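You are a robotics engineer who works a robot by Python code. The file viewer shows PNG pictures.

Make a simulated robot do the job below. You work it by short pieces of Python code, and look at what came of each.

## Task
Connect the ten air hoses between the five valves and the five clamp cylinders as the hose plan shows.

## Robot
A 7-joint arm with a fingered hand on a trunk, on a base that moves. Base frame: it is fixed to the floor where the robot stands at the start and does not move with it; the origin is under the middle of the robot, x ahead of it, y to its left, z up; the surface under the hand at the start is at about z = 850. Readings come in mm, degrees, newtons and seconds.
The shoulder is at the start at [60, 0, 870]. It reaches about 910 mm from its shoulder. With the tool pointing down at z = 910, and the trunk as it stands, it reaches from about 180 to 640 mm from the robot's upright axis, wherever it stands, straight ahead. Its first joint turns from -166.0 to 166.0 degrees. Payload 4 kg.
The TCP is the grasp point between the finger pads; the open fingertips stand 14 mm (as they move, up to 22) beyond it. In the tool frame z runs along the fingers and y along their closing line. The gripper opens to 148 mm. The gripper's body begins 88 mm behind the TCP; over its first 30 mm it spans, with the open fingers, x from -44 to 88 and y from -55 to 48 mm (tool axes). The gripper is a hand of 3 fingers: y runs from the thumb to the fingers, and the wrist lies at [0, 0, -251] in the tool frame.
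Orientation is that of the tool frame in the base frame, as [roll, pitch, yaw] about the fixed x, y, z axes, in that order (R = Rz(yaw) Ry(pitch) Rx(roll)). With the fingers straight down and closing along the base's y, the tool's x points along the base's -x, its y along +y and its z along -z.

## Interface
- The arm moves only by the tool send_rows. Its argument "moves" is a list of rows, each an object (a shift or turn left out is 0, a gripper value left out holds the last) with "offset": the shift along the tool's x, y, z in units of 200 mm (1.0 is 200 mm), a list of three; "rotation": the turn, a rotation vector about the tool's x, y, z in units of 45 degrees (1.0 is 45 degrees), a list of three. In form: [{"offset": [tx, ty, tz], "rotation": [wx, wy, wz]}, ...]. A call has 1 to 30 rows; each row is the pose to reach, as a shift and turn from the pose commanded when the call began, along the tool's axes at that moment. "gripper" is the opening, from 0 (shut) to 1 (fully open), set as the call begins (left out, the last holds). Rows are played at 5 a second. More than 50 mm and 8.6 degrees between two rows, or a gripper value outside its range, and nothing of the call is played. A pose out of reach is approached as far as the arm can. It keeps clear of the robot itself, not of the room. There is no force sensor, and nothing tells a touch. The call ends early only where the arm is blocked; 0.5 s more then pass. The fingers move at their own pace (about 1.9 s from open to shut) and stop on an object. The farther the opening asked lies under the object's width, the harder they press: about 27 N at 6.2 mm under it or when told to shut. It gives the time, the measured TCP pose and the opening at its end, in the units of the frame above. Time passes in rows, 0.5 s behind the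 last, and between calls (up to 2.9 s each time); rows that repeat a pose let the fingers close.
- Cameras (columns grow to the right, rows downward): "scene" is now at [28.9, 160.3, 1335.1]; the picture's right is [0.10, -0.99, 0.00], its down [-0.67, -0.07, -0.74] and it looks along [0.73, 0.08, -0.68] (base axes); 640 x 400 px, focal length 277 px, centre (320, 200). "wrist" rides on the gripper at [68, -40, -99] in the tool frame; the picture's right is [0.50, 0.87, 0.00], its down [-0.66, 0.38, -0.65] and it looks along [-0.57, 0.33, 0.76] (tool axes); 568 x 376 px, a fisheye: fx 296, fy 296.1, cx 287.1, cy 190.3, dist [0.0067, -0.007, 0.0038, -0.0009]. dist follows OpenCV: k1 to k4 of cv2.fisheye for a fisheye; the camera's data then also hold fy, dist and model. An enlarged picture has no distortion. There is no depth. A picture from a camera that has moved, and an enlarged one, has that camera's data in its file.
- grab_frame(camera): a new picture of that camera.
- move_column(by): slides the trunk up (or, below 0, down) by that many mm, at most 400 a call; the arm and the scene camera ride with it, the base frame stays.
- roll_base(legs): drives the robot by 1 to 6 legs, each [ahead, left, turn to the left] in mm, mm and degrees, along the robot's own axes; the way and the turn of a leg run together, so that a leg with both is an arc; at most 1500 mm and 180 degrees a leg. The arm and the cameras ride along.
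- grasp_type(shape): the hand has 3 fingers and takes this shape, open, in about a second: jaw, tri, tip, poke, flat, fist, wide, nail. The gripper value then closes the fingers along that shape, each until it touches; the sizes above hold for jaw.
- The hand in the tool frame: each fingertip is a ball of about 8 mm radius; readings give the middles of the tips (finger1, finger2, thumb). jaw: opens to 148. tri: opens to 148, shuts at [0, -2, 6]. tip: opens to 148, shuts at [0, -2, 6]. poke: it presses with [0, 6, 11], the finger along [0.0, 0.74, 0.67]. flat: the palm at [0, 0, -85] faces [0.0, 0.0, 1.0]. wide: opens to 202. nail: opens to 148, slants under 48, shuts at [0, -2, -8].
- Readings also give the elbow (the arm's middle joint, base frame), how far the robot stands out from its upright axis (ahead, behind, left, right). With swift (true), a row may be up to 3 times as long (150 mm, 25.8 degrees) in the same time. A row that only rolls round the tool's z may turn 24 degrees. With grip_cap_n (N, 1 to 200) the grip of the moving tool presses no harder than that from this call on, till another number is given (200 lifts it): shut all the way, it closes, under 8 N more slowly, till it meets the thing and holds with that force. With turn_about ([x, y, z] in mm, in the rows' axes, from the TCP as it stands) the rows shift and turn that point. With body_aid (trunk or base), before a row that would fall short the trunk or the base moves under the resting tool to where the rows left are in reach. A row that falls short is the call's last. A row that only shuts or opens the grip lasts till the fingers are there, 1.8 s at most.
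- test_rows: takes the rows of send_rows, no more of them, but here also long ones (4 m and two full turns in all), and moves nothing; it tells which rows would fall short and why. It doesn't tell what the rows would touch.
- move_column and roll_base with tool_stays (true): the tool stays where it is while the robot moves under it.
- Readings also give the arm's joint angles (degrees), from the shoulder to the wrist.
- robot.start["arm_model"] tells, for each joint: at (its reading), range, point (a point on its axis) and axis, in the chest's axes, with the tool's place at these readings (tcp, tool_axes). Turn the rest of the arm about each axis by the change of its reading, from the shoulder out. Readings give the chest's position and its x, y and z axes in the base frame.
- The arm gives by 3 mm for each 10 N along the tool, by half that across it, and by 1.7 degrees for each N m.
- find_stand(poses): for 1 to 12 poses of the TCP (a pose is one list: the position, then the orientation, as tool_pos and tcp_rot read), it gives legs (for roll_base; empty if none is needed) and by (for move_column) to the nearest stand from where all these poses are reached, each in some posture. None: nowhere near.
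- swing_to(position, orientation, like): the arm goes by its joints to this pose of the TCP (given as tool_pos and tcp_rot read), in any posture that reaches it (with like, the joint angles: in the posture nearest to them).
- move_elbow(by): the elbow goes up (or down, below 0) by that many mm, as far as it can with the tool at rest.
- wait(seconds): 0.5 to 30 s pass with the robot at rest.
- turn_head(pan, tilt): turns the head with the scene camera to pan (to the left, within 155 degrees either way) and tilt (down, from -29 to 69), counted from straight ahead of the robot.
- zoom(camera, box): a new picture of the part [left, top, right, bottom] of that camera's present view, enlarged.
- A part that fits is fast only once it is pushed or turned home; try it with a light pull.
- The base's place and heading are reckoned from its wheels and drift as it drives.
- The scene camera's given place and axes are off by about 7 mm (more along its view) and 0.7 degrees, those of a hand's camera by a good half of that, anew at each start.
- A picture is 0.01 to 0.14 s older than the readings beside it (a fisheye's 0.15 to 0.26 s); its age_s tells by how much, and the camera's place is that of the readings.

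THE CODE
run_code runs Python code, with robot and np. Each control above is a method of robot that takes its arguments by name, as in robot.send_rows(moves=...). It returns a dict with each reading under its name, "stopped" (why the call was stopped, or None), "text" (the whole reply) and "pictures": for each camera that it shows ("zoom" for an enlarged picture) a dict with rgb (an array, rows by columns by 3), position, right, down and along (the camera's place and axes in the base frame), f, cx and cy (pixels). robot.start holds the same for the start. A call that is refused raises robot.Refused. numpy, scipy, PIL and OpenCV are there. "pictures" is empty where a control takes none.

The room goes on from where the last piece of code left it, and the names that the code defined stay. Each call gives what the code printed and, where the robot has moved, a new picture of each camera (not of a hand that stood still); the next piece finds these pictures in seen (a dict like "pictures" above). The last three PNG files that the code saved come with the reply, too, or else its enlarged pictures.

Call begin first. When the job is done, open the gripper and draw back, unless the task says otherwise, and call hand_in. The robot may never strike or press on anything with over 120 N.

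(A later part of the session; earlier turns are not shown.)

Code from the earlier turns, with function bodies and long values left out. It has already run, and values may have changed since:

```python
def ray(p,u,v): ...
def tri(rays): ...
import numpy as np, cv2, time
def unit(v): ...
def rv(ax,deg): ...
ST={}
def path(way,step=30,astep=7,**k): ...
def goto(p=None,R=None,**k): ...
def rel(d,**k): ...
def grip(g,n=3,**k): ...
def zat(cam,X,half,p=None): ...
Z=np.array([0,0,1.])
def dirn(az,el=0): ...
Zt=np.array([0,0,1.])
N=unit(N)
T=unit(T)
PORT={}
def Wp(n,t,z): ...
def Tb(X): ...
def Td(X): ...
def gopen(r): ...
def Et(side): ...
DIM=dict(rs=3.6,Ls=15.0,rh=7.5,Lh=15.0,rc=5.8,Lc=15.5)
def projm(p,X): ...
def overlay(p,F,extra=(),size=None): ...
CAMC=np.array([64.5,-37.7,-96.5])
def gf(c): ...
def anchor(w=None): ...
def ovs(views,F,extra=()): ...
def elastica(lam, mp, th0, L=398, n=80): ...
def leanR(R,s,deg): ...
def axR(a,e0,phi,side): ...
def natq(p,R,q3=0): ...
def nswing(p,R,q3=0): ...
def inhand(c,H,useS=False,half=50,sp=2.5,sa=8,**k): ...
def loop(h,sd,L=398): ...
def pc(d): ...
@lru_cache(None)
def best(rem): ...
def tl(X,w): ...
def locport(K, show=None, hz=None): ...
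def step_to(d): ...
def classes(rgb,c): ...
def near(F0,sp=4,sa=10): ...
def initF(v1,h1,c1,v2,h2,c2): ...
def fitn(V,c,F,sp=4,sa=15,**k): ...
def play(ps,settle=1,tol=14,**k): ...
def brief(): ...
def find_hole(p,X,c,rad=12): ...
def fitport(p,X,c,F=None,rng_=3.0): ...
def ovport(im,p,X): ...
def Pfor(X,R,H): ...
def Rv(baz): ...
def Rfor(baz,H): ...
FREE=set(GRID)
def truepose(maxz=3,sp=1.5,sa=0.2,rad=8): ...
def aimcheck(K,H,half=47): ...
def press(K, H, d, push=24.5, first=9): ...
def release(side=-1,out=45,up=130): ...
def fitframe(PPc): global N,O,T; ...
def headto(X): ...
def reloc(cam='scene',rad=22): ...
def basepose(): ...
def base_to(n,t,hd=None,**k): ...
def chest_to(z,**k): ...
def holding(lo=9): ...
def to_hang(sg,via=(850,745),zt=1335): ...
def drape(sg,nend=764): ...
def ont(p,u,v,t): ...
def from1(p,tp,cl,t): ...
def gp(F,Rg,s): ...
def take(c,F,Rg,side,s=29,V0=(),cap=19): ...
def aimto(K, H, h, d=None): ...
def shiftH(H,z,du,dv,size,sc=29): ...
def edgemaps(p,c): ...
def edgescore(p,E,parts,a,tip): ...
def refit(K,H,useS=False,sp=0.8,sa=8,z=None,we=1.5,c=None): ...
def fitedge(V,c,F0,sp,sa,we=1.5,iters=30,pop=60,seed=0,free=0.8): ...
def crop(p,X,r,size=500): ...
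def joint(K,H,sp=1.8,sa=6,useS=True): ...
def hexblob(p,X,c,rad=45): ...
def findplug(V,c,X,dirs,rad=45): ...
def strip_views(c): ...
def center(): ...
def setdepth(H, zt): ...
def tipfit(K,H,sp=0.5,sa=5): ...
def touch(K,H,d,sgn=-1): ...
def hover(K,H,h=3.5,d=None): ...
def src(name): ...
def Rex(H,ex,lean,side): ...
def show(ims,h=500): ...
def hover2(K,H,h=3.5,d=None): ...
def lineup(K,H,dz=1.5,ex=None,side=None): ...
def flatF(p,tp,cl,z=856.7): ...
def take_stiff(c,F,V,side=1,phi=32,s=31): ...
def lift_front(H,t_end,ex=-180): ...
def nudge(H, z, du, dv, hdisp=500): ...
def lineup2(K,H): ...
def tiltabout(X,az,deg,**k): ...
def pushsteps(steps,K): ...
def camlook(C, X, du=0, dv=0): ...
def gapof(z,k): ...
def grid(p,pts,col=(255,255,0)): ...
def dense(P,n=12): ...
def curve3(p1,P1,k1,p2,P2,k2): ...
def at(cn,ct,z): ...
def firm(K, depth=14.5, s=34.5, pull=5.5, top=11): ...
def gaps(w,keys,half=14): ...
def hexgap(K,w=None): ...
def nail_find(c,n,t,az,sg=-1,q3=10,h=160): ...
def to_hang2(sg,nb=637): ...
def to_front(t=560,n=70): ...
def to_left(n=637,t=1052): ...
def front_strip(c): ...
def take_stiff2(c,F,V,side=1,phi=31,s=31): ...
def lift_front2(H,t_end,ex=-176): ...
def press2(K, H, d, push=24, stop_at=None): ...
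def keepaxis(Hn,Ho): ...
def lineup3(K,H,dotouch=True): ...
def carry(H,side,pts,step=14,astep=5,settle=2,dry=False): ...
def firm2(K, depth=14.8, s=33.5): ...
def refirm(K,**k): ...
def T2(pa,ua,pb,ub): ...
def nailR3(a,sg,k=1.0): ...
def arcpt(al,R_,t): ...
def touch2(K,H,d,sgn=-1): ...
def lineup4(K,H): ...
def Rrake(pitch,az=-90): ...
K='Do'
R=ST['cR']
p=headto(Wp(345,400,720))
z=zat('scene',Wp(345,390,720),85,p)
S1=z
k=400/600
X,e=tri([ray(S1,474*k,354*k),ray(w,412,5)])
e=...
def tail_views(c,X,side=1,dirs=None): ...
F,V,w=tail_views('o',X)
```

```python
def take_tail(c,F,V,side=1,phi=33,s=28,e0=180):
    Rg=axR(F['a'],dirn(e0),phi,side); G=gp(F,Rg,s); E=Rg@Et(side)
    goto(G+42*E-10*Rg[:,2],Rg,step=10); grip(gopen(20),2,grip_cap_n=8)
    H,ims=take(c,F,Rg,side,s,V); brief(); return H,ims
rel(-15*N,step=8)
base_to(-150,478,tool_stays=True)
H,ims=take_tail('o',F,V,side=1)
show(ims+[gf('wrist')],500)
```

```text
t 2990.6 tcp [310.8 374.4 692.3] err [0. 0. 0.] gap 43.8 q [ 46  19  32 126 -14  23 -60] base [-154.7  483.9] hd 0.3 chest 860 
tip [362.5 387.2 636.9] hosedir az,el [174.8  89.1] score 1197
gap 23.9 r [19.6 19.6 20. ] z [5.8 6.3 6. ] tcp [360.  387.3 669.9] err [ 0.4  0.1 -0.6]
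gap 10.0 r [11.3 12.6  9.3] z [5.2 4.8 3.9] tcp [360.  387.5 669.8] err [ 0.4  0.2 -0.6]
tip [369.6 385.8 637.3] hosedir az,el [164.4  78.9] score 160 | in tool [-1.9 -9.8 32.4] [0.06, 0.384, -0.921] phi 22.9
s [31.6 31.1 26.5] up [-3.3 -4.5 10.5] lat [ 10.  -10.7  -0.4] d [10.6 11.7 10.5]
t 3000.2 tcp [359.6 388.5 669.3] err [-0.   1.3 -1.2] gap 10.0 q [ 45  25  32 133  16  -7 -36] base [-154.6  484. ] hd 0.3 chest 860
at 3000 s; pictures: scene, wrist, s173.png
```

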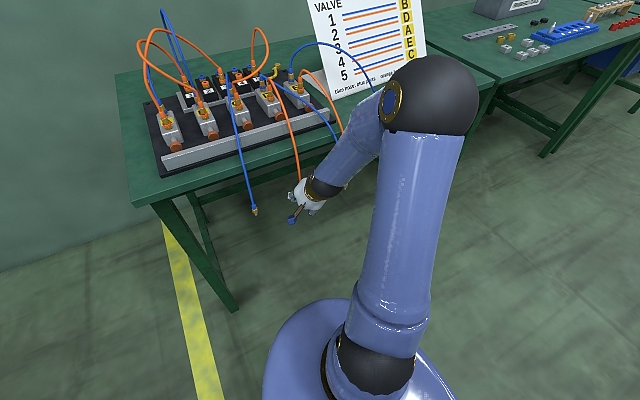

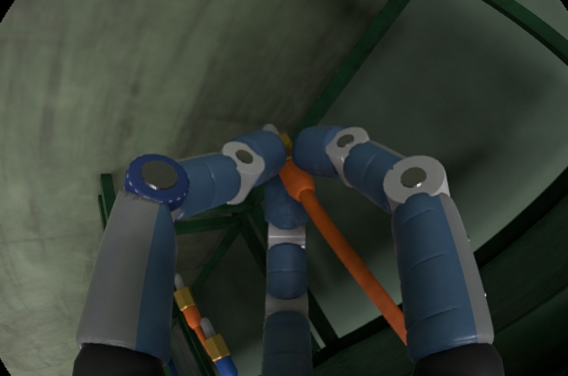

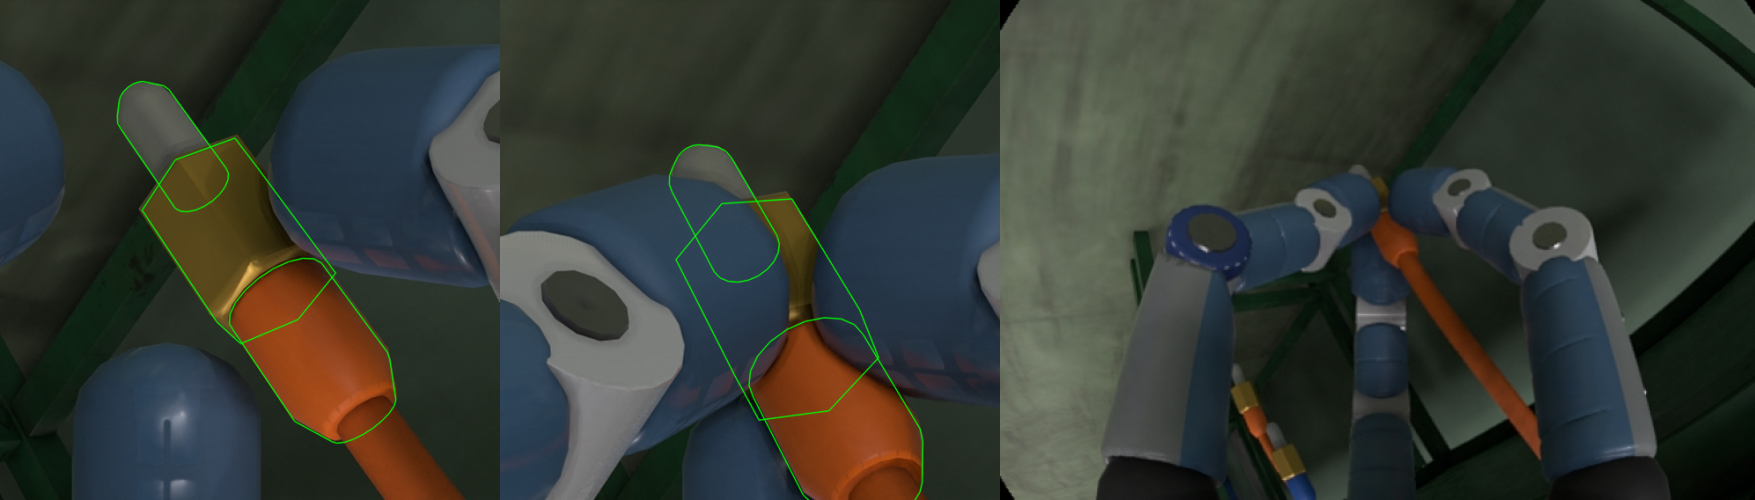

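```python
K='2o'
pts0=[(340,387,660,0,-8),(305,387,740,0,5),(280,387,850,0,22),(290,392,960,0,30)]
carry(H,1,pts0,dry=True)
carry(H,1,pts0,step=14,astep=4)
chest_to(1135,tool_stays=True); holding(5)
pts1=[(340,400,1060,-5,30),(400,415,1120,-15,28)]
carry(H,1,pts1,dry=True)
a=headto(Wp(500,420,1000)); show([a,gf('wrist')],500)
```

```text
every row is in reach
fingertips at the last pose, as now bent (base frame): [[179.0, 488.0, 985.0], [183.0, 467.0, 984.0], [167.0, 475.0, 988.0]]
t 3005.9 tcp [301.9 390.7 992. ] err [-2.  -1.1  1.1] gap 9.8 q [ 39  17  34  70  -7 103  -5] base [-154.6  484. ] hd 0.3 chest 860 
every row is in reach
fingertips at the last pose, as now bent (base frame): [[283.0, 532.0, 1147.0], [283.0, 512.0, 1146.0], [268.0, 523.0, 1148.0]]
at 3012 s; pictures: scene, wrist, s174.png
```

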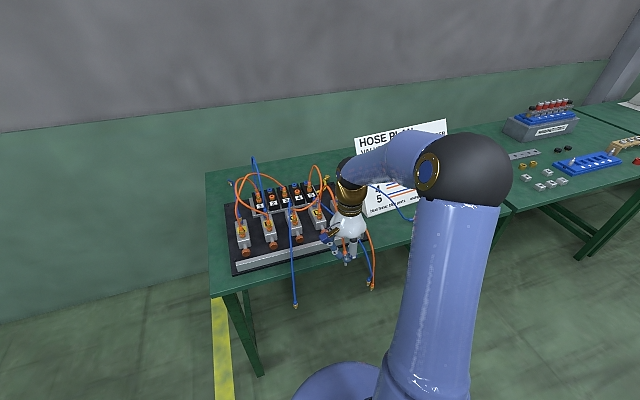

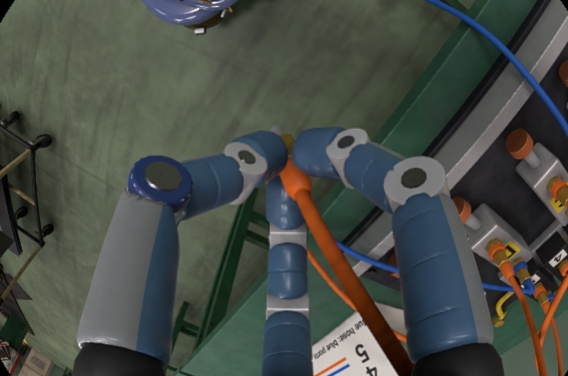

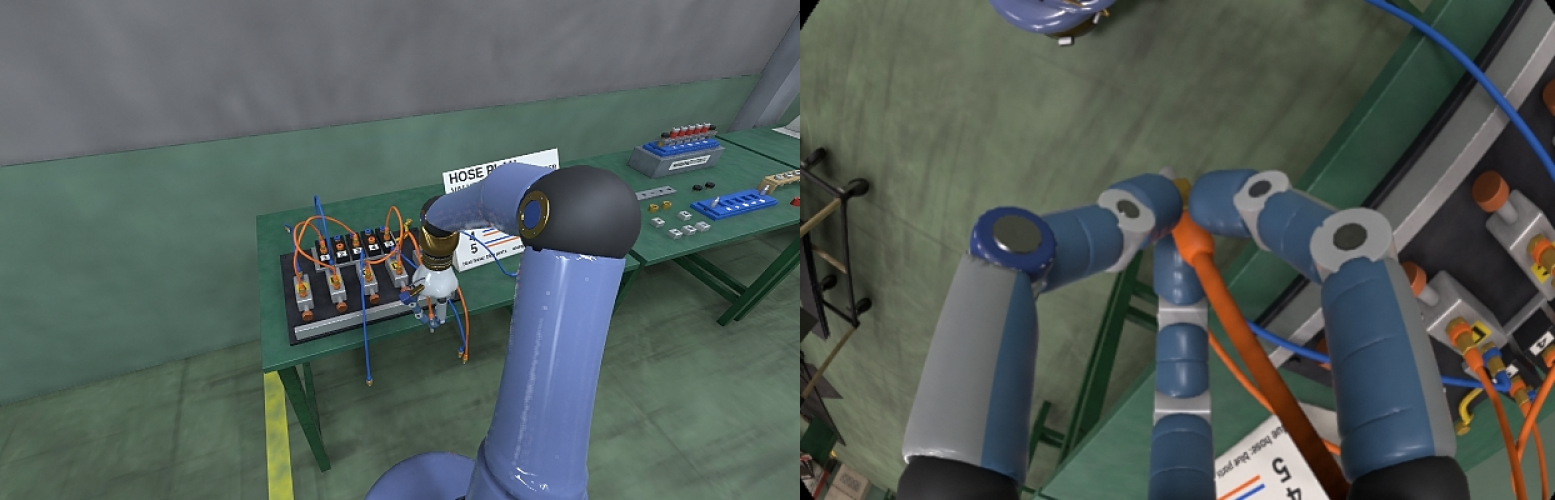

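```python
carry(H,1,pts1,step=14,astep=4)
base_to(0,470,tool_stays=True); holding(5)
pts2=[(460,460,1140,-45,28),(540,495,1140,-85,26)]
carry(H,1,pts2,dry=True); carry(H,1,pts2,step=14,astep=4)
base_to(72,440,tool_stays=True); holding(5)
pts3=[(640,500,1135,-115,24),(735,505,1100,-125,15),(735,512,1010,-122,5),(712,520,965,-120,0)]
carry(H,1,pts3,dry=True)
a=headto(Wp(620,480,1000)); show([a,gf('wrist')],500)
```

```text
t 3015.6 tcp [ 410.4  411.5 1152.4] err [-2.  -0.1  1. ] gap 8.5 q [ 27  33  29  66 -11  89  15] base [-154.6  484. ] hd 0.3 chest 1135 
t 3020.0 tcp [ 416.6  410.9 1153.4] err [0. 0. 0.] gap 9.2 q [ 39   4  28 104   2  77   5] base [  9.5 465.3] hd 0.2 chest 1132 
every row is in reach
fingertips at the last pose, as now bent (base frame): [[394.0, 623.0, 1166.0], [375.0, 615.0, 1165.0], [380.0, 634.0, 1167.0]]
t 3024.7 tcp [ 540.   482.7 1171.6] err [-0.9 -0.6 -0.2] gap 9.2 q [18 18 24 83 -4 76 90] base [  9.5 465.3] hd 0.2 chest 1132 
t 3027.3 tcp [ 541.4  481.8 1170.9] err [0. 0. 0.] gap 9.2 q [19  7 24 98  1 72 91] base [ 73.7 440.3] hd 0.2 chest 1134 
every row is in reach
fingertips at the last pose, as now bent (base frame): [[548.0, 698.0, 997.0], [528.0, 702.0, 996.0], [543.0, 714.0, 991.0]]
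at 3028 s; pictures: scene, wrist, s175.png
```

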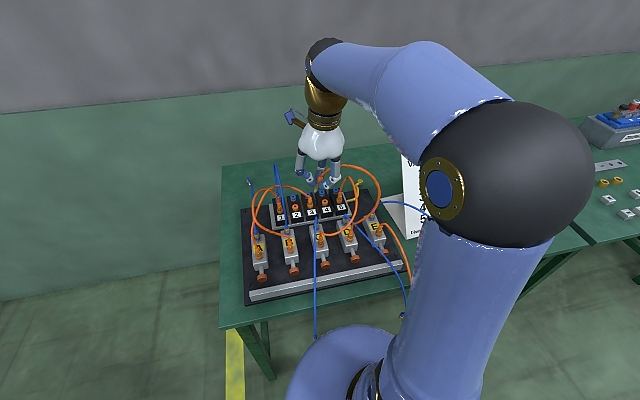

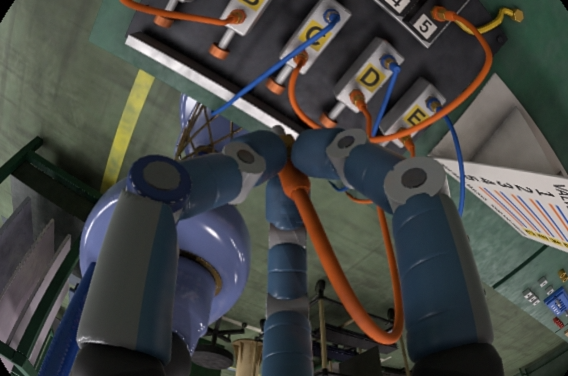

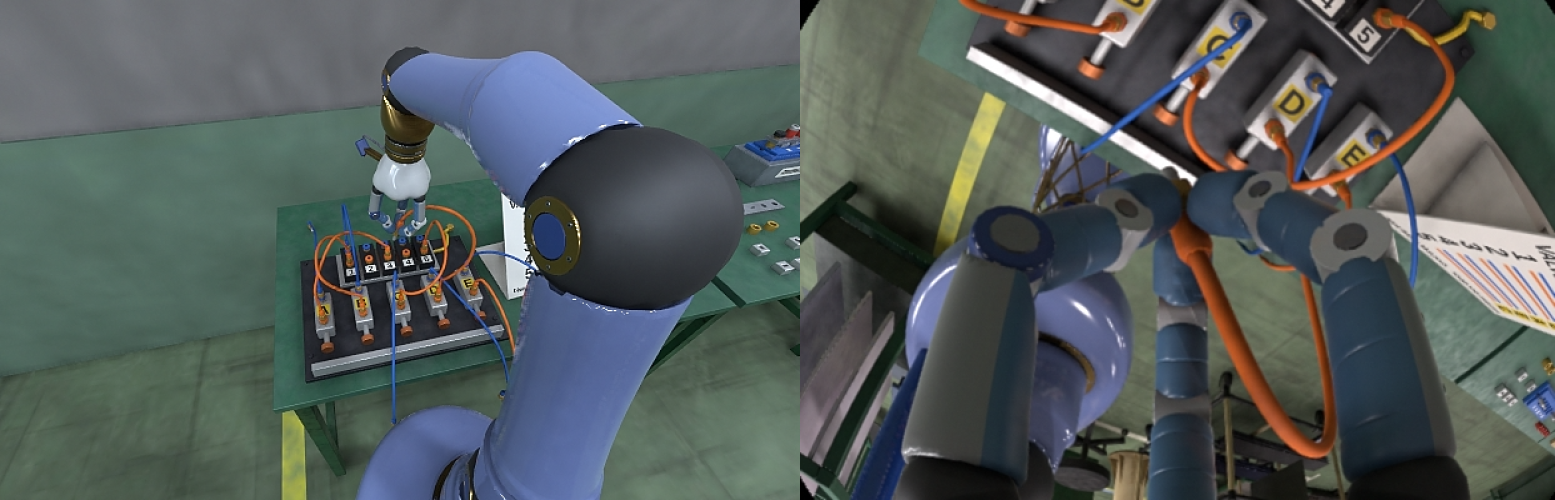

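```python
p=reloc()
carry(H,1,pts3[:2],step=14,astep=4)
H,ims=refit(K,H,useS=True,sp=1.5,sa=10)
a=gf('scene'); z=zat('scene',Wp(680,500,1020),70,a)
show([z]+ims,450); show([gf('wrist')],500)
```

```text
frame from 5 shift [ 0.7 -0.3] turn 0.02 res 0.14
t 3033.5 tcp [ 732.9  502.1 1133. ] err [ 1.1  1.5 -0.5] gap 9.2 q [ -7  61  15  14 -21 108 134] base [ 73.  440.8] hd 0.1 chest 1133 
refit tip [  4.2 -10.3  30.5] moved [ 6.1 -0.5 -1.9] turn 13.0 phi 27.6 score 147
at 3034 s; pictures: scene, wrist, s176.png, s177.png
```

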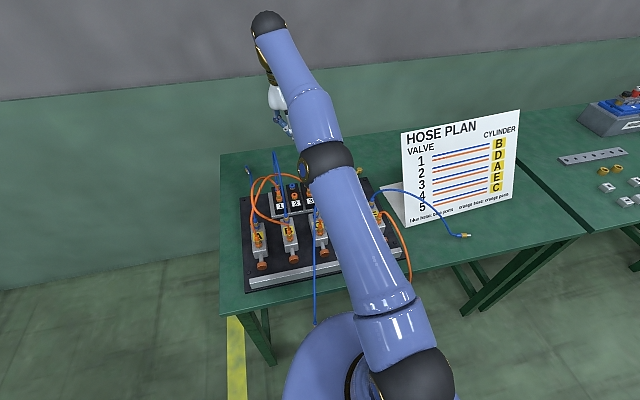

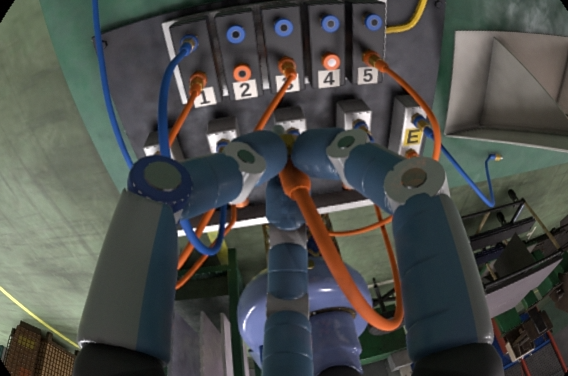

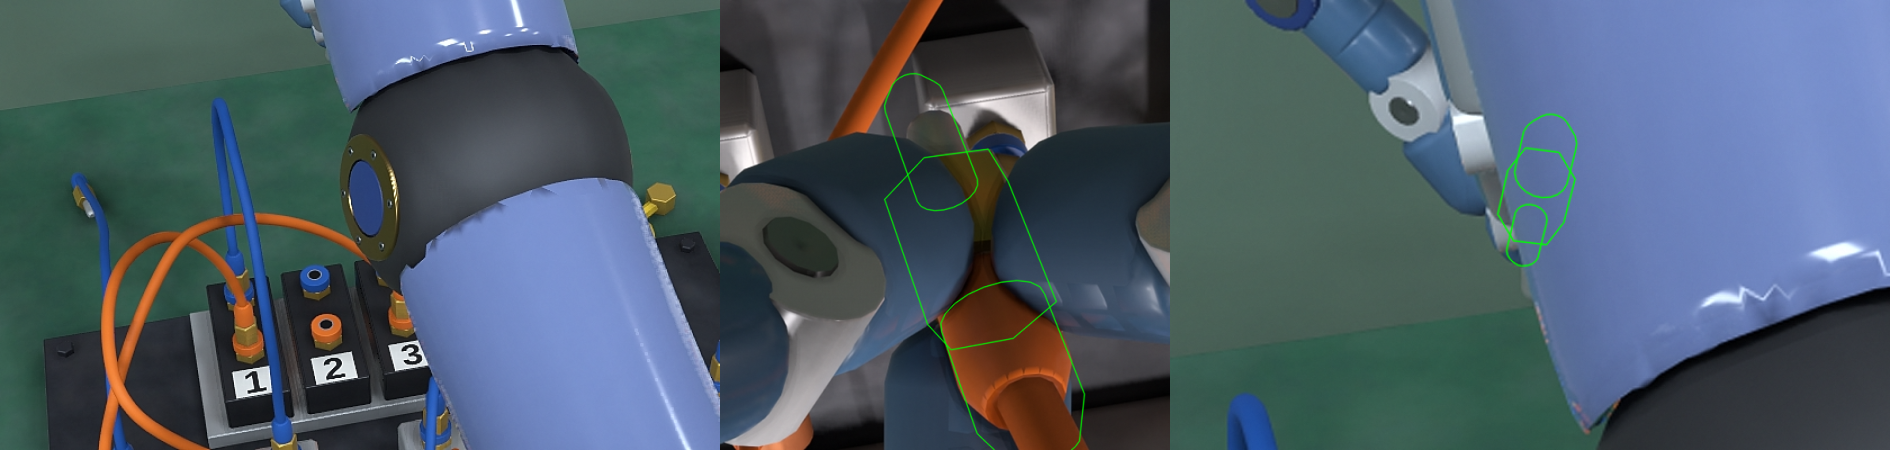

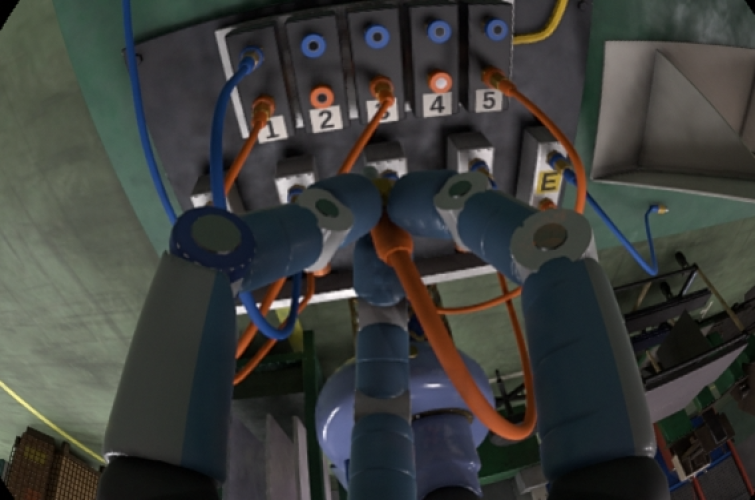

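```python
from scipy.optimize import least_squares
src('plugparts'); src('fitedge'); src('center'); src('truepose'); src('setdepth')
def seedH(z,tip_uv,boot_uv,disp=450,s0=30,ss=2.0):
    k=z['rgb'].shape[0]/disp; R=z['toolR']; tp=z['position']-R@CAMC; c0=center()
    def dec(x): a=unit(np.array([x[0],x[1],-1.])); return c0+np.array([x[3],x[4],0])-x[2]*a,a
    def res(x):
        t,a=dec(x); q=projm(z,[tp+R@(t+3*a),tp+R@(t+47*a)])/k
        return np.r_[(q[0]-tip_uv)/2,(q[1]-boot_uv)/4,(x[2]-s0)/ss,x[3]/0.7,x[4]/0.7]
    r=least_squares(res,[0,0.2,s0,0,0]); H=dec(r.x); print('seed',H[0],'phi %.1f'%np.degrees(np.arccos(-H[1][2])),r.x.round(2),r.fun.round(1)); return H
def Fof(z,H):
    R=z['toolR']; tp=z['position']-R@CAMC; return dict(tip=tp+R@H[0],a=R@H[1])
w=gf('wrist'); zw=zat('wrist',w['toolp']+w['toolR']@np.array([0,-2,14]),52,w); show([zw],600)
```

```text
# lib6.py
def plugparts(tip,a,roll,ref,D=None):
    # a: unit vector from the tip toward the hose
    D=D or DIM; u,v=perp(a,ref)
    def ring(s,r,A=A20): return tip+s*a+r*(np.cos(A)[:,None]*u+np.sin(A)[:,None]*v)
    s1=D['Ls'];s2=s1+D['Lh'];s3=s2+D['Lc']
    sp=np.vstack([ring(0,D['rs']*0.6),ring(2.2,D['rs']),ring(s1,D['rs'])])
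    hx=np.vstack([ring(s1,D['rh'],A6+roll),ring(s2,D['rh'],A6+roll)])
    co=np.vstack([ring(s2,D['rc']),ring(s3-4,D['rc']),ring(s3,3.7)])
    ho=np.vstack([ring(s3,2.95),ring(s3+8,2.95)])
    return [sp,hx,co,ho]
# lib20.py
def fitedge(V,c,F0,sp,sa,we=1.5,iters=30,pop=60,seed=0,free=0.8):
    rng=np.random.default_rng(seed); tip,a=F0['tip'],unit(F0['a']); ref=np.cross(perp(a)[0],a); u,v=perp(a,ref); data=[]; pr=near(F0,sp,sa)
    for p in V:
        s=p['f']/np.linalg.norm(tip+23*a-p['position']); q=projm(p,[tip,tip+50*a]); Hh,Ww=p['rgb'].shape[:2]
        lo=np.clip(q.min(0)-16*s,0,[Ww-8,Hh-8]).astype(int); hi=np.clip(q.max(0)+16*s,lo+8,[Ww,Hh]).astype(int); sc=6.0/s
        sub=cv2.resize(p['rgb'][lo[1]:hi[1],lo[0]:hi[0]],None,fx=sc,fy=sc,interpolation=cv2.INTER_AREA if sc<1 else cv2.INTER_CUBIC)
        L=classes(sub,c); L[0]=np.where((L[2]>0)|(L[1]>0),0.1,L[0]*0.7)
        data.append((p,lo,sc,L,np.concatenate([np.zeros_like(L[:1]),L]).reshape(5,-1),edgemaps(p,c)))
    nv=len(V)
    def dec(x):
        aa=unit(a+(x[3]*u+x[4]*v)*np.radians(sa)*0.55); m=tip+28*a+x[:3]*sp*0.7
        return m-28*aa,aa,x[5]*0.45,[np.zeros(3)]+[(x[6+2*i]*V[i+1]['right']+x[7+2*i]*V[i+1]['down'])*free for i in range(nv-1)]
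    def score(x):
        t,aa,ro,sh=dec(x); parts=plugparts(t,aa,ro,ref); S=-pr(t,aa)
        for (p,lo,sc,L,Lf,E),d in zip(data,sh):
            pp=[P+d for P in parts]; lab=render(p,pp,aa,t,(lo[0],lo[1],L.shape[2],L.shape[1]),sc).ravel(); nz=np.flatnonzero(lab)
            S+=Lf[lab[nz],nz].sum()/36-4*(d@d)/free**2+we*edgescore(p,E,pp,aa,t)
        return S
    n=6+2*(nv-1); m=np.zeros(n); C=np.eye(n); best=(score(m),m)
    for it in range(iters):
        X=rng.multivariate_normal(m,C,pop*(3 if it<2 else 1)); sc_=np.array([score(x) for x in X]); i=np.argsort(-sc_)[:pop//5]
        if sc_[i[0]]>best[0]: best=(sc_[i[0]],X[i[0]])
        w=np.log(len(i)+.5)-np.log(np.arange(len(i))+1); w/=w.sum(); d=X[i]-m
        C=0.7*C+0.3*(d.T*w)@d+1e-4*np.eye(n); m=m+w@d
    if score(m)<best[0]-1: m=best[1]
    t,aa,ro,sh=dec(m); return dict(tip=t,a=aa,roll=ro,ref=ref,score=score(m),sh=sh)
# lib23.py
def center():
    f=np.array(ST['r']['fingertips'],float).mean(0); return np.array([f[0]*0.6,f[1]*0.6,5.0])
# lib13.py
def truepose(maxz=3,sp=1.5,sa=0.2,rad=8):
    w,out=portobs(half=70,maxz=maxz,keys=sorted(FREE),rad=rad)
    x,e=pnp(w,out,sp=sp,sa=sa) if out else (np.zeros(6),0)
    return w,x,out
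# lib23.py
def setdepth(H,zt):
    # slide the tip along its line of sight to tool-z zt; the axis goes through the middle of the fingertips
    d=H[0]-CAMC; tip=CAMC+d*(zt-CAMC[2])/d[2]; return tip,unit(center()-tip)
at 3034 s; pictures: s178.png
```

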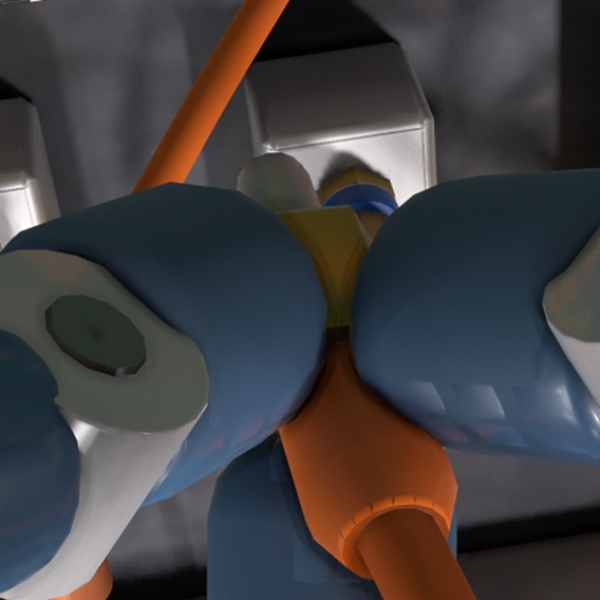

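```python
print(DIM)
H=seedH(zw,(273,188),(397,545),600)
H2,i0=refit(K,H,z=zw,sp=0.6,sa=3)
show([overlay(zw,Fof(zw,H))]+i0,600)
```

```text
{'rs': 3.45, 'Ls': 15.0, 'rh': 7.05, 'Lh': 16.0, 'rc': 5.6, 'Lc': 16.0}
seed [-0.5 -5.2 34.3] phi 13.3 [ 0.   0.2 30.1  0.8  0.8] [-0.1  0.1 -0.4  0.1  0.   1.1  1.1]
refit tip [-1.  -4.9 34.4] moved [-0.5  0.3  0.1] turn 0.8 phi 13.2 score 176
at 3034 s; pictures: s179.png
```

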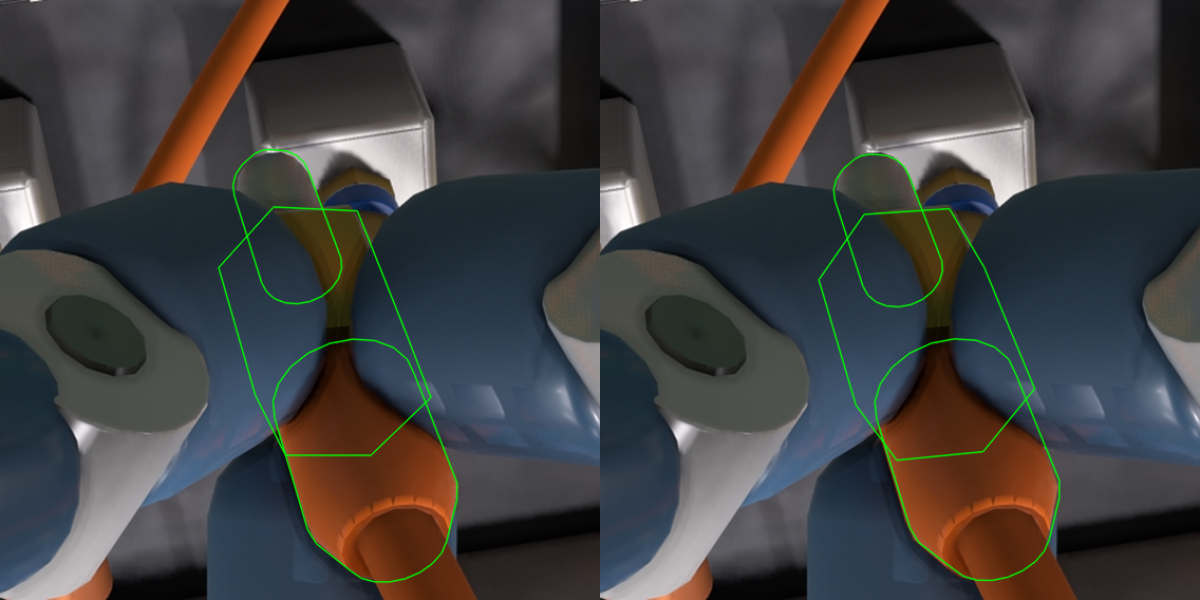

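```python
H=H2
pts=[(730,506,1030,-123,10),(722,512,985,-121,3),(708,520,957,-120,0)]
carry(H,1,pts,dry=True); carry(H,1,pts,step=10,astep=3)
H,ims=refit(K,H,useS=False,sp=0.6,sa=4)
a=headto(PORT[K]+30*Z); z=zat('scene',Wp(690,520,980),50,a)
show([z]+ims+[gf('wrist')],450)
```

```text
every row is in reach
fingertips at the last pose, as now bent (base frame): [[544.0, 697.0, 988.0], [525.0, 701.0, 988.0], [539.0, 714.0, 985.0]]
t 3037.3 tcp [709.3 523.7 991.8] err [0.5 0.9 0.2] gap 9.8 q [ -7  54  12  55 -21  80 140] base [ 73.  440.8] hd 0.1 chest 1136 
refit tip [-0.6 -4.8 35. ] moved [0.4 0.2 0.6] turn 1.4 phi 11.7 score 152
at 3038 s; pictures: scene, wrist, s180.png
```

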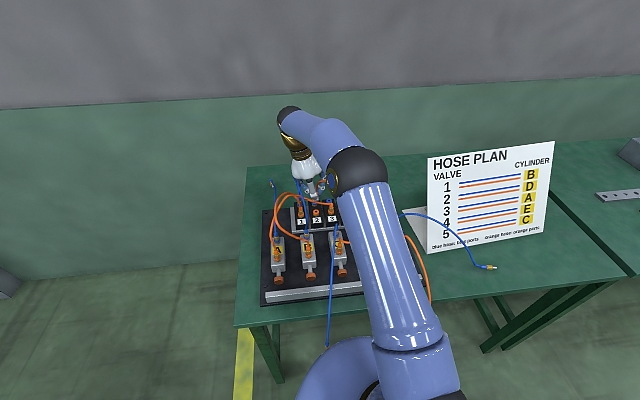

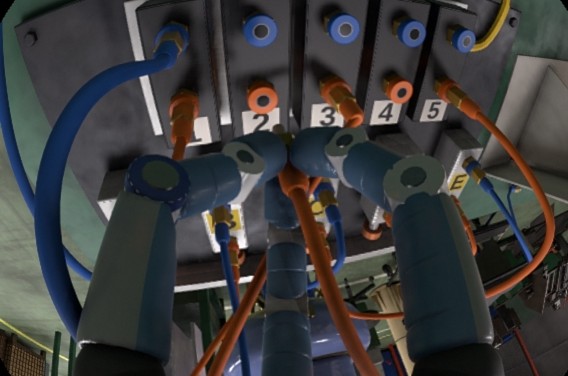

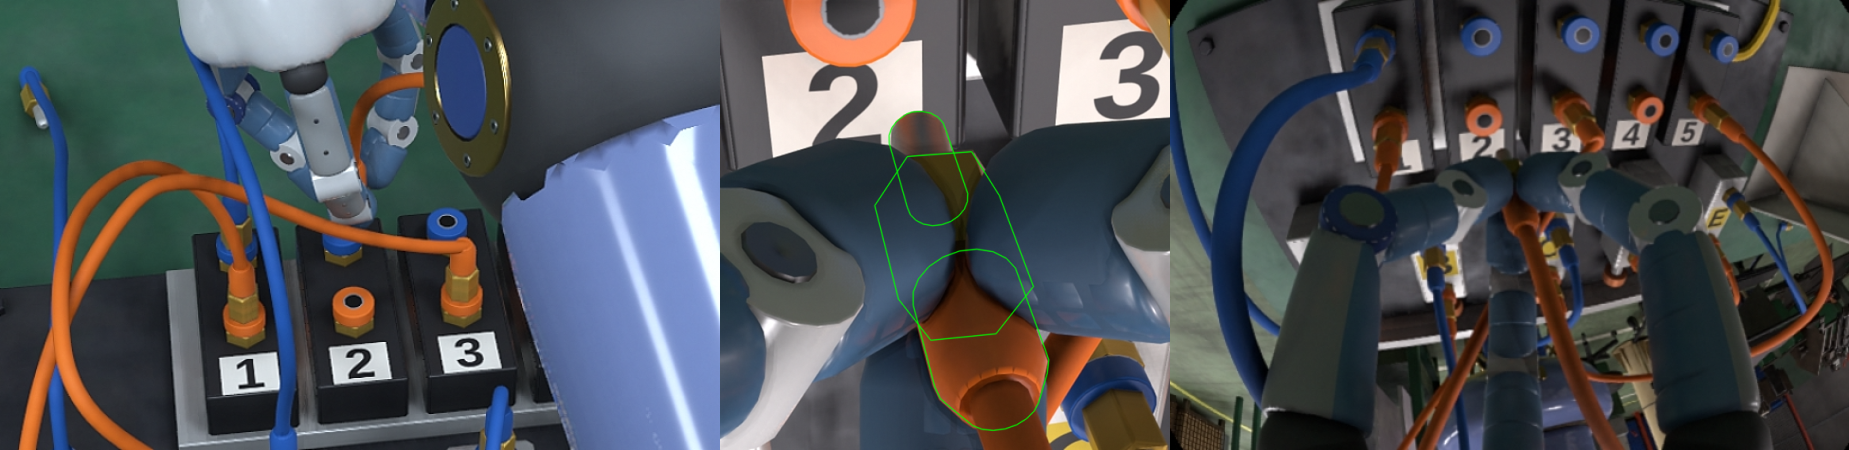

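```python
print(ST['r']['fingertips'])
carry(H,1,[(705,522,936,-120,0)],step=8,astep=3)
H,d,z,ims=lineup4(K,H); brief(); print(ST['r']['fingertips'])
show(ims+[z],490)
```

```text
[[9.1, 4.4, 5.2], [-11.1, 6.5, 5.3], [-0.6, -9.2, 5.1]]
t 3039.5 tcp [706.  525.8 972.9] err [0.3 1.4 1.7] gap 9.8 q [ -6  54  12  58 -20  76 141] base [ 73.  440.8] hd 0.1 chest 1136 
aim 2o ports 5 pnp [ 0.3  0.2 -1.2] ring shift [0.1 0. ] (249) tip-hole [ 1.8  1.2 19.9] tilt 0.2
aim 2o ports 4 pnp [-0.1  0.2  0.1] ring shift [0.1 0. ] (221) tip-hole [-0.1  0.2  9.2] tilt 0.4
[(4, -1.4), (1.5, 1.5), (-1, 2.8)]
touch at -1 give 2.8 ports 1 tip in tool [-0.6 -4.8 35. ] -> [-1.6 -4.3 36.9]
aim 2o ports 4 pnp [ 0.4  0.9 -0.5] ring shift [-0.   0.1] (211) tip-hole [-1.   4.7  4.1] tilt 0.3
aim 2o ports 5 pnp [ 0.  -0.6  0.3] ring shift [ 0.  -0.1] (201) tip-hole [0.5 0.7 4.8] tilt 0.3
t 3045.8 tcp [706.1 526.5 957.6] err [1.2 1.3 0.3] gap 9.8 q [ -6  56  14  58 -21  75 141] base [ 73.  440.8] hd 0.1 chest 1132 
[[10.6, 5.0, 5.3], [-11.1, 6.5, 5.3], [0.3, -9.2, 3.8]]
at 3046 s; pictures: scene, wrist, s181.png
```

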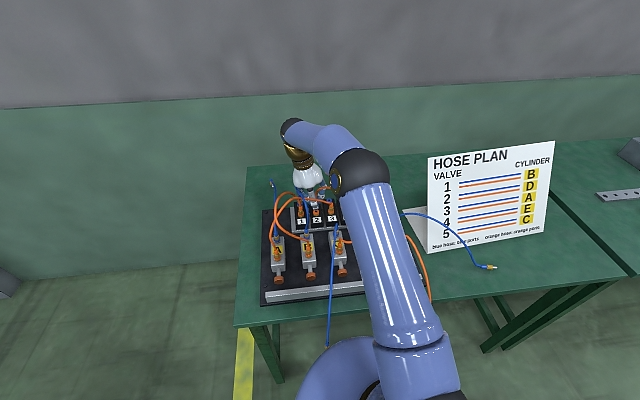

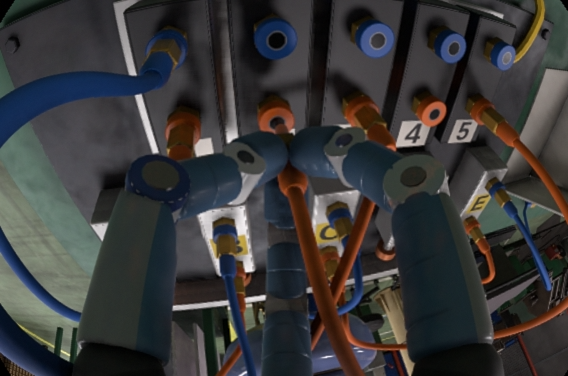

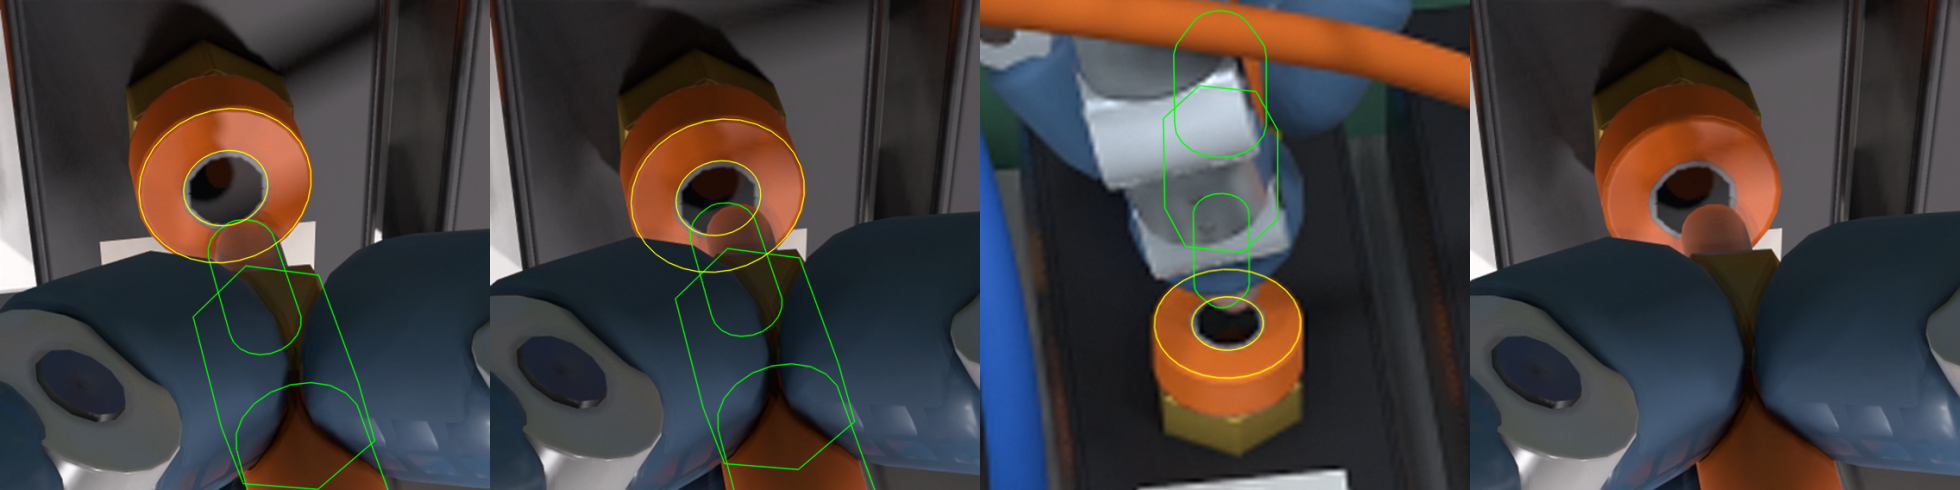

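```python
Hn=nudge(H,z,13,2,490); dd=ST['cR']@(Hn[0]-H[0]); print(Td(dd))
H=(Hn[0],unit(H[1]-(Hn[0]-H[0])/32)); aimto(K,H,3.0,d+dd); d,im0,z,Ft=aimcheck(K,H); show([im0],490)
ok,im=press2(K,H,d); print(ok); brief()
show(im,490)
```

```text
[-0.2 -1.3  0.3]
aim 2o ports 5 pnp [ 0.5 -0.5  0.5] ring shift [-0.1 -0. ] (201) tip-hole [-0.2  0.1  3.1] tilt 0.6
  cmd 5.0 reached 2.1 lateral [-0.6  0.5] gap 9.8
did not enter
False
t 3049.3 tcp [703.8 525.2 958. ] err [-0.6  0.9  0.6] gap 9.7 q [ -5  54  14  61 -20  72 141] base [ 73.  440.8] hd 0.1 chest 1132
at 3049 s; pictures: scene, wrist, s182.png, s183.png
```

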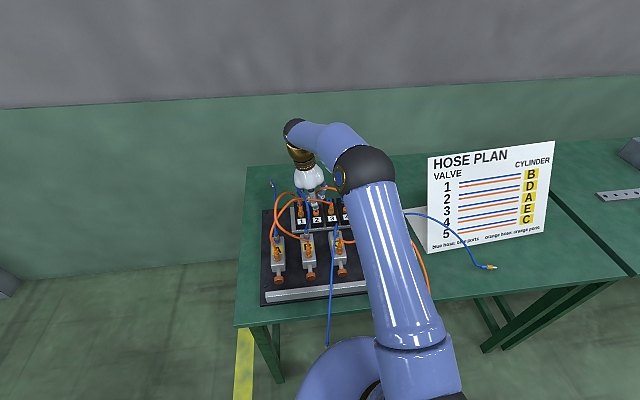

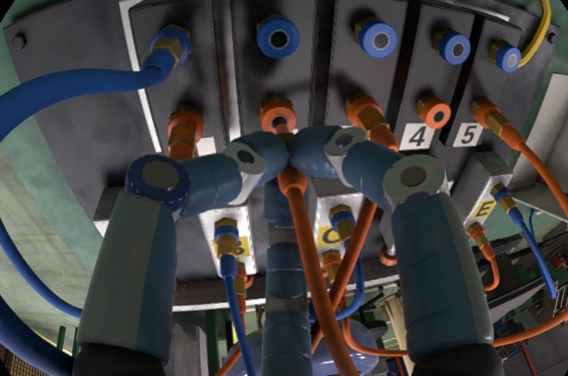

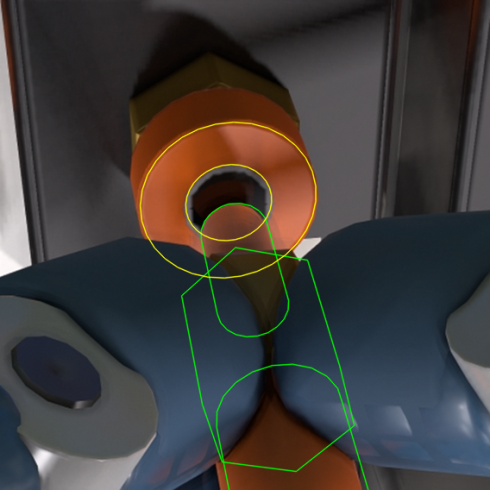

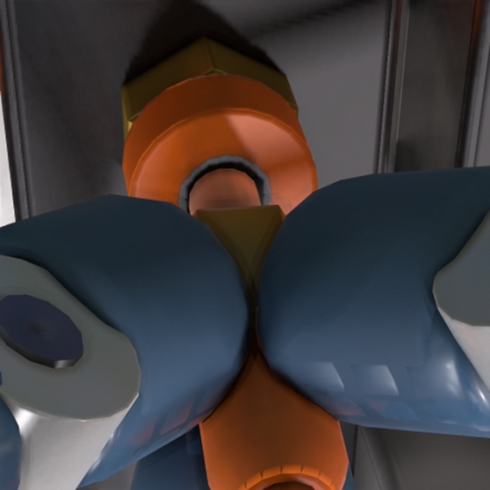

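```python
def press3(K,H,d,push=24):
    c=K[1]; ims=[]; R=ST['cR']; zt=R[:,2]
    Cm=0.15*np.eye(3)+0.15*np.outer(zt,zt); give=Cm@Z; lat=(give-give[2]*Z)/give[2]
    P0=ST['cp']-d; w=gf('wrist'); e0=w['toolp']-ST['cp']
    def go(depth,ex):
        goto(P0-depth*Z-lat*ex,R,step=2.5,settle=2,tol=25); w=gf('wrist'); e=w['toolp']-ST['cp']-e0
        print('  cmd %.1f reached %.1f lateral %s gap %s'%(depth,depth-e[2],Td(e-lat*ex)[:2],ST['r']['finger_gap'])); return w,depth-e[2]
    def pic(w): ims.append(zat('wrist',PORT[K]+12*Z,47,w)['rgb'])
    goto(P0+2.5*Z,R,step=3,settle=0)
    w,r=go(7,0); pic(w)
    if r<3.2:
        print('did not enter'); goto(P0+5*Z,R,step=3); return False,ims
    w,r=go(12,2.4); w,r=go(18,5)
    w,r=go(push if r>12.5 else push-2,9); pic(w)
    if r<13.8:
        print('bound at',r); goto(P0-(r-0.5)*Z,R,step=2.5,settle=1,tol=25); return False,ims
    rb=r; goto(P0-(rb-1)*Z,R,step=3,settle=0,tol=25)
    w,r=go(rb-3.7,0); pic(w)
    w,r2=go(rb+7,7); pic(w)
    goto(P0-(rb-0.5)*Z,R,step=3,settle=1,tol=25)
    return r>rb-2.6,ims
rel([0,0,-2],step=2,settle=2); d,im0,z,Ft=aimcheck(K,H)
ok,im=press3(K,H,d); print(ok); brief()
show([im0]+im,490)
```

```text
aim 2o ports 4 pnp [ 0.5 -0.9 -1.1] ring shift [ 0.  -0.1] (185) tip-hole [ 0.4 -0.6  2. ] tilt 0.6
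  cmd 7.0 reached 5.0 lateral [ 0.6 -0.2] gap 9.7
  cmd 12.0 reached 8.9 lateral [-1. -1.] gap 9.7
  cmd 18.0 reached 11.3 lateral [-0.1 -0.2] gap 10.0
  cmd 22.0 reached 14.8 lateral [ 0.3 -1.3] gap 10.1
  cmd 11.1 reached 14.5 lateral [ 0.2 -0.8] gap 9.2
  cmd 21.8 reached 14.2 lateral [ 0.9 -1.3] gap 9.2
True
t 3059.0 tcp [706.1 525.3 939.5] err [2.1 0.4 0.4] gap 9.2 q [ -5  55  13  62 -20  70 141] base [ 73.  440.8] hd 0.1 chest 1133
at 3059 s; pictures: scene, wrist, s184.png
```

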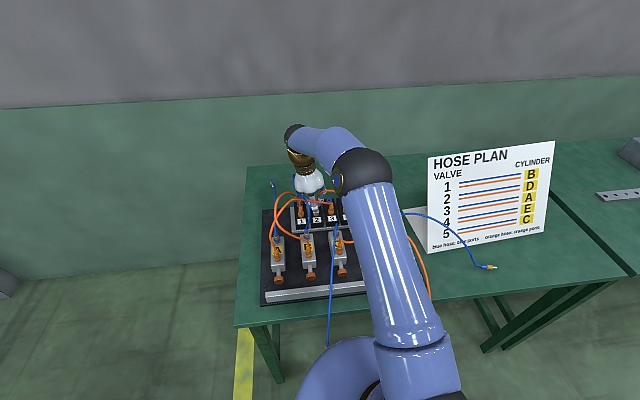

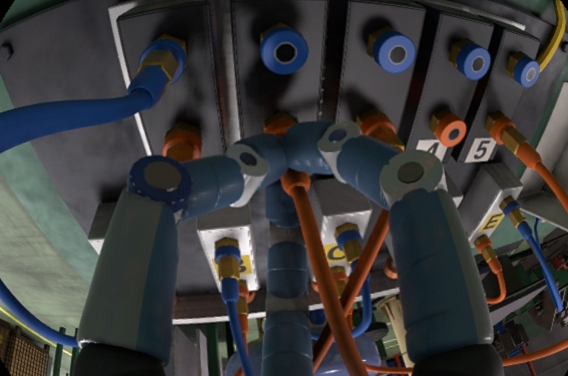

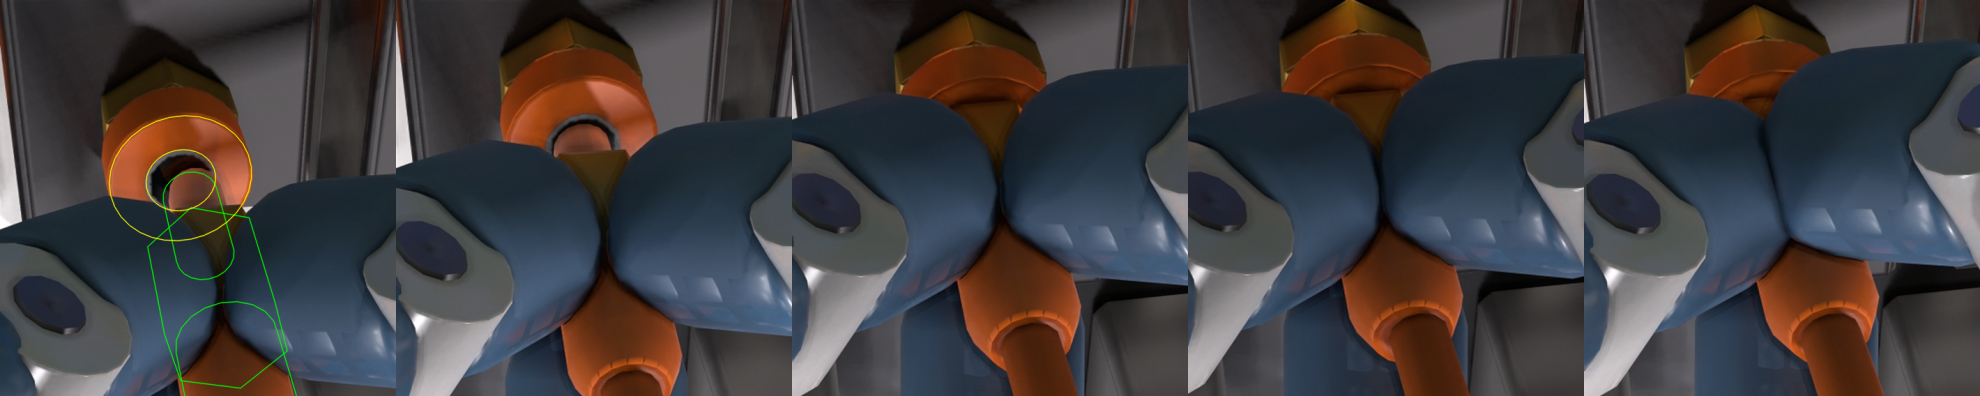

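```python
FREE.discard(K)
im=refirm(K); brief(); show(im+[gf('wrist')],450)
```

```text
centre by [-0.4 -1.3 -1.1] ports 3
  5.0 moved -0.6 force ~18 5.9
  9.1 moved 0.0 force ~30 6.1
t 3070.7 tcp [704.  523.  939.1] err [0.8 2.2 0. ] gap 24.5 q [  3  51  19  71 -17  61 138] base [ 73.  440.8] hd 0.1 chest 1131
at 3071 s; pictures: scene, wrist, s185.png
```

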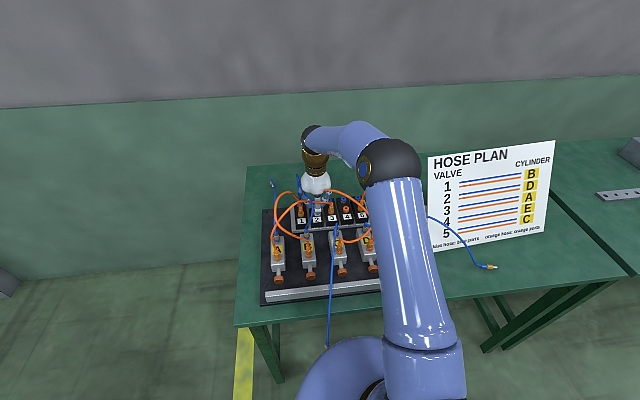

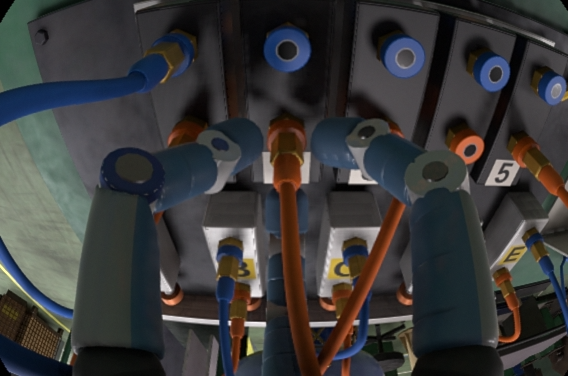

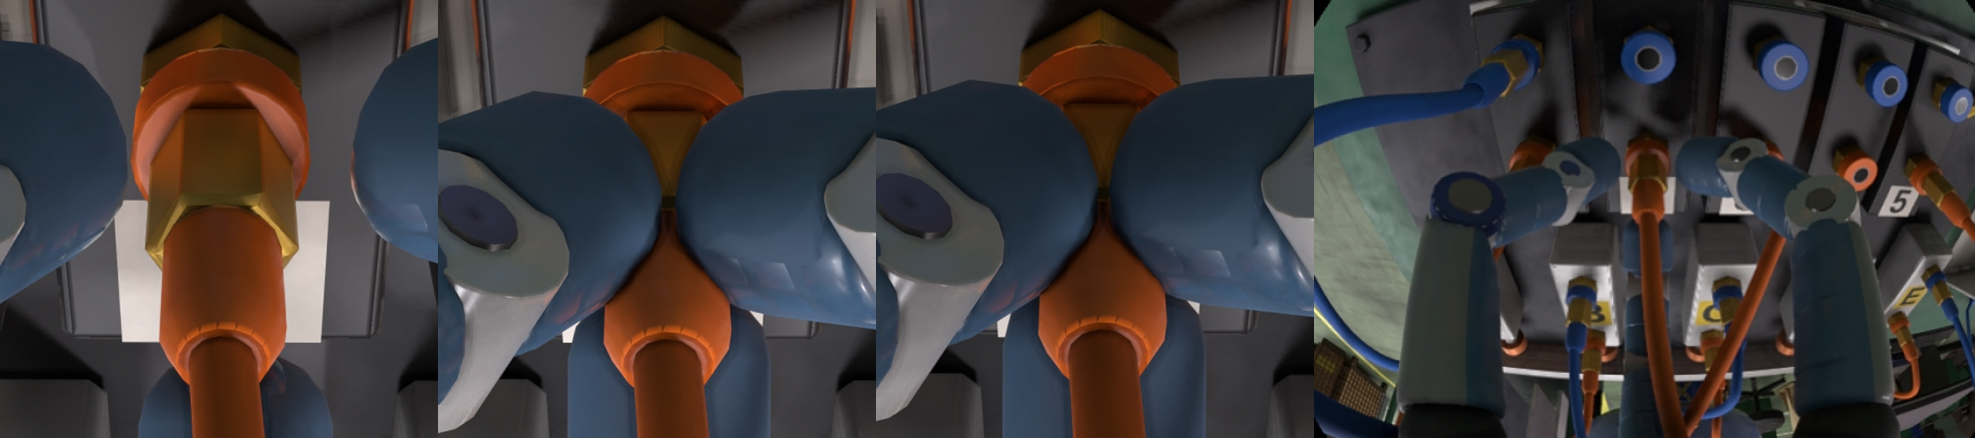

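```python
def withdraw(P,baz,dn=12,dt=0,ztop=1150):
    R=ST['cR']; p=Tb(ST['cp'])
    way=[(Wp(p[0],p[1],p[2]+30),R),(Wp(p[0]+dn*0.6,p[1]+dt*0.6,p[2]+75),R),(Wp(p[0]+dn,p[1]+dt,p[2]+140),rv(T,0)@R)]
    path(way,step=10,settle=1); brief()
withdraw(PORT[K],0,14,-8)
w=gf('wrist'); a=gf('scene'); show([zat('scene',Wp(680,500,1020),70,a),w],500)
```

```text
t 3074.2 tcp [ 717.3  514.  1080.2] err [0.2 1.2 1.1] gap 24.3 q [  2  46  18  53 -13  82 133] base [ 73.  440.8] hd 0.1 chest 1131
at 3074 s; pictures: scene, wrist, s186.png
```

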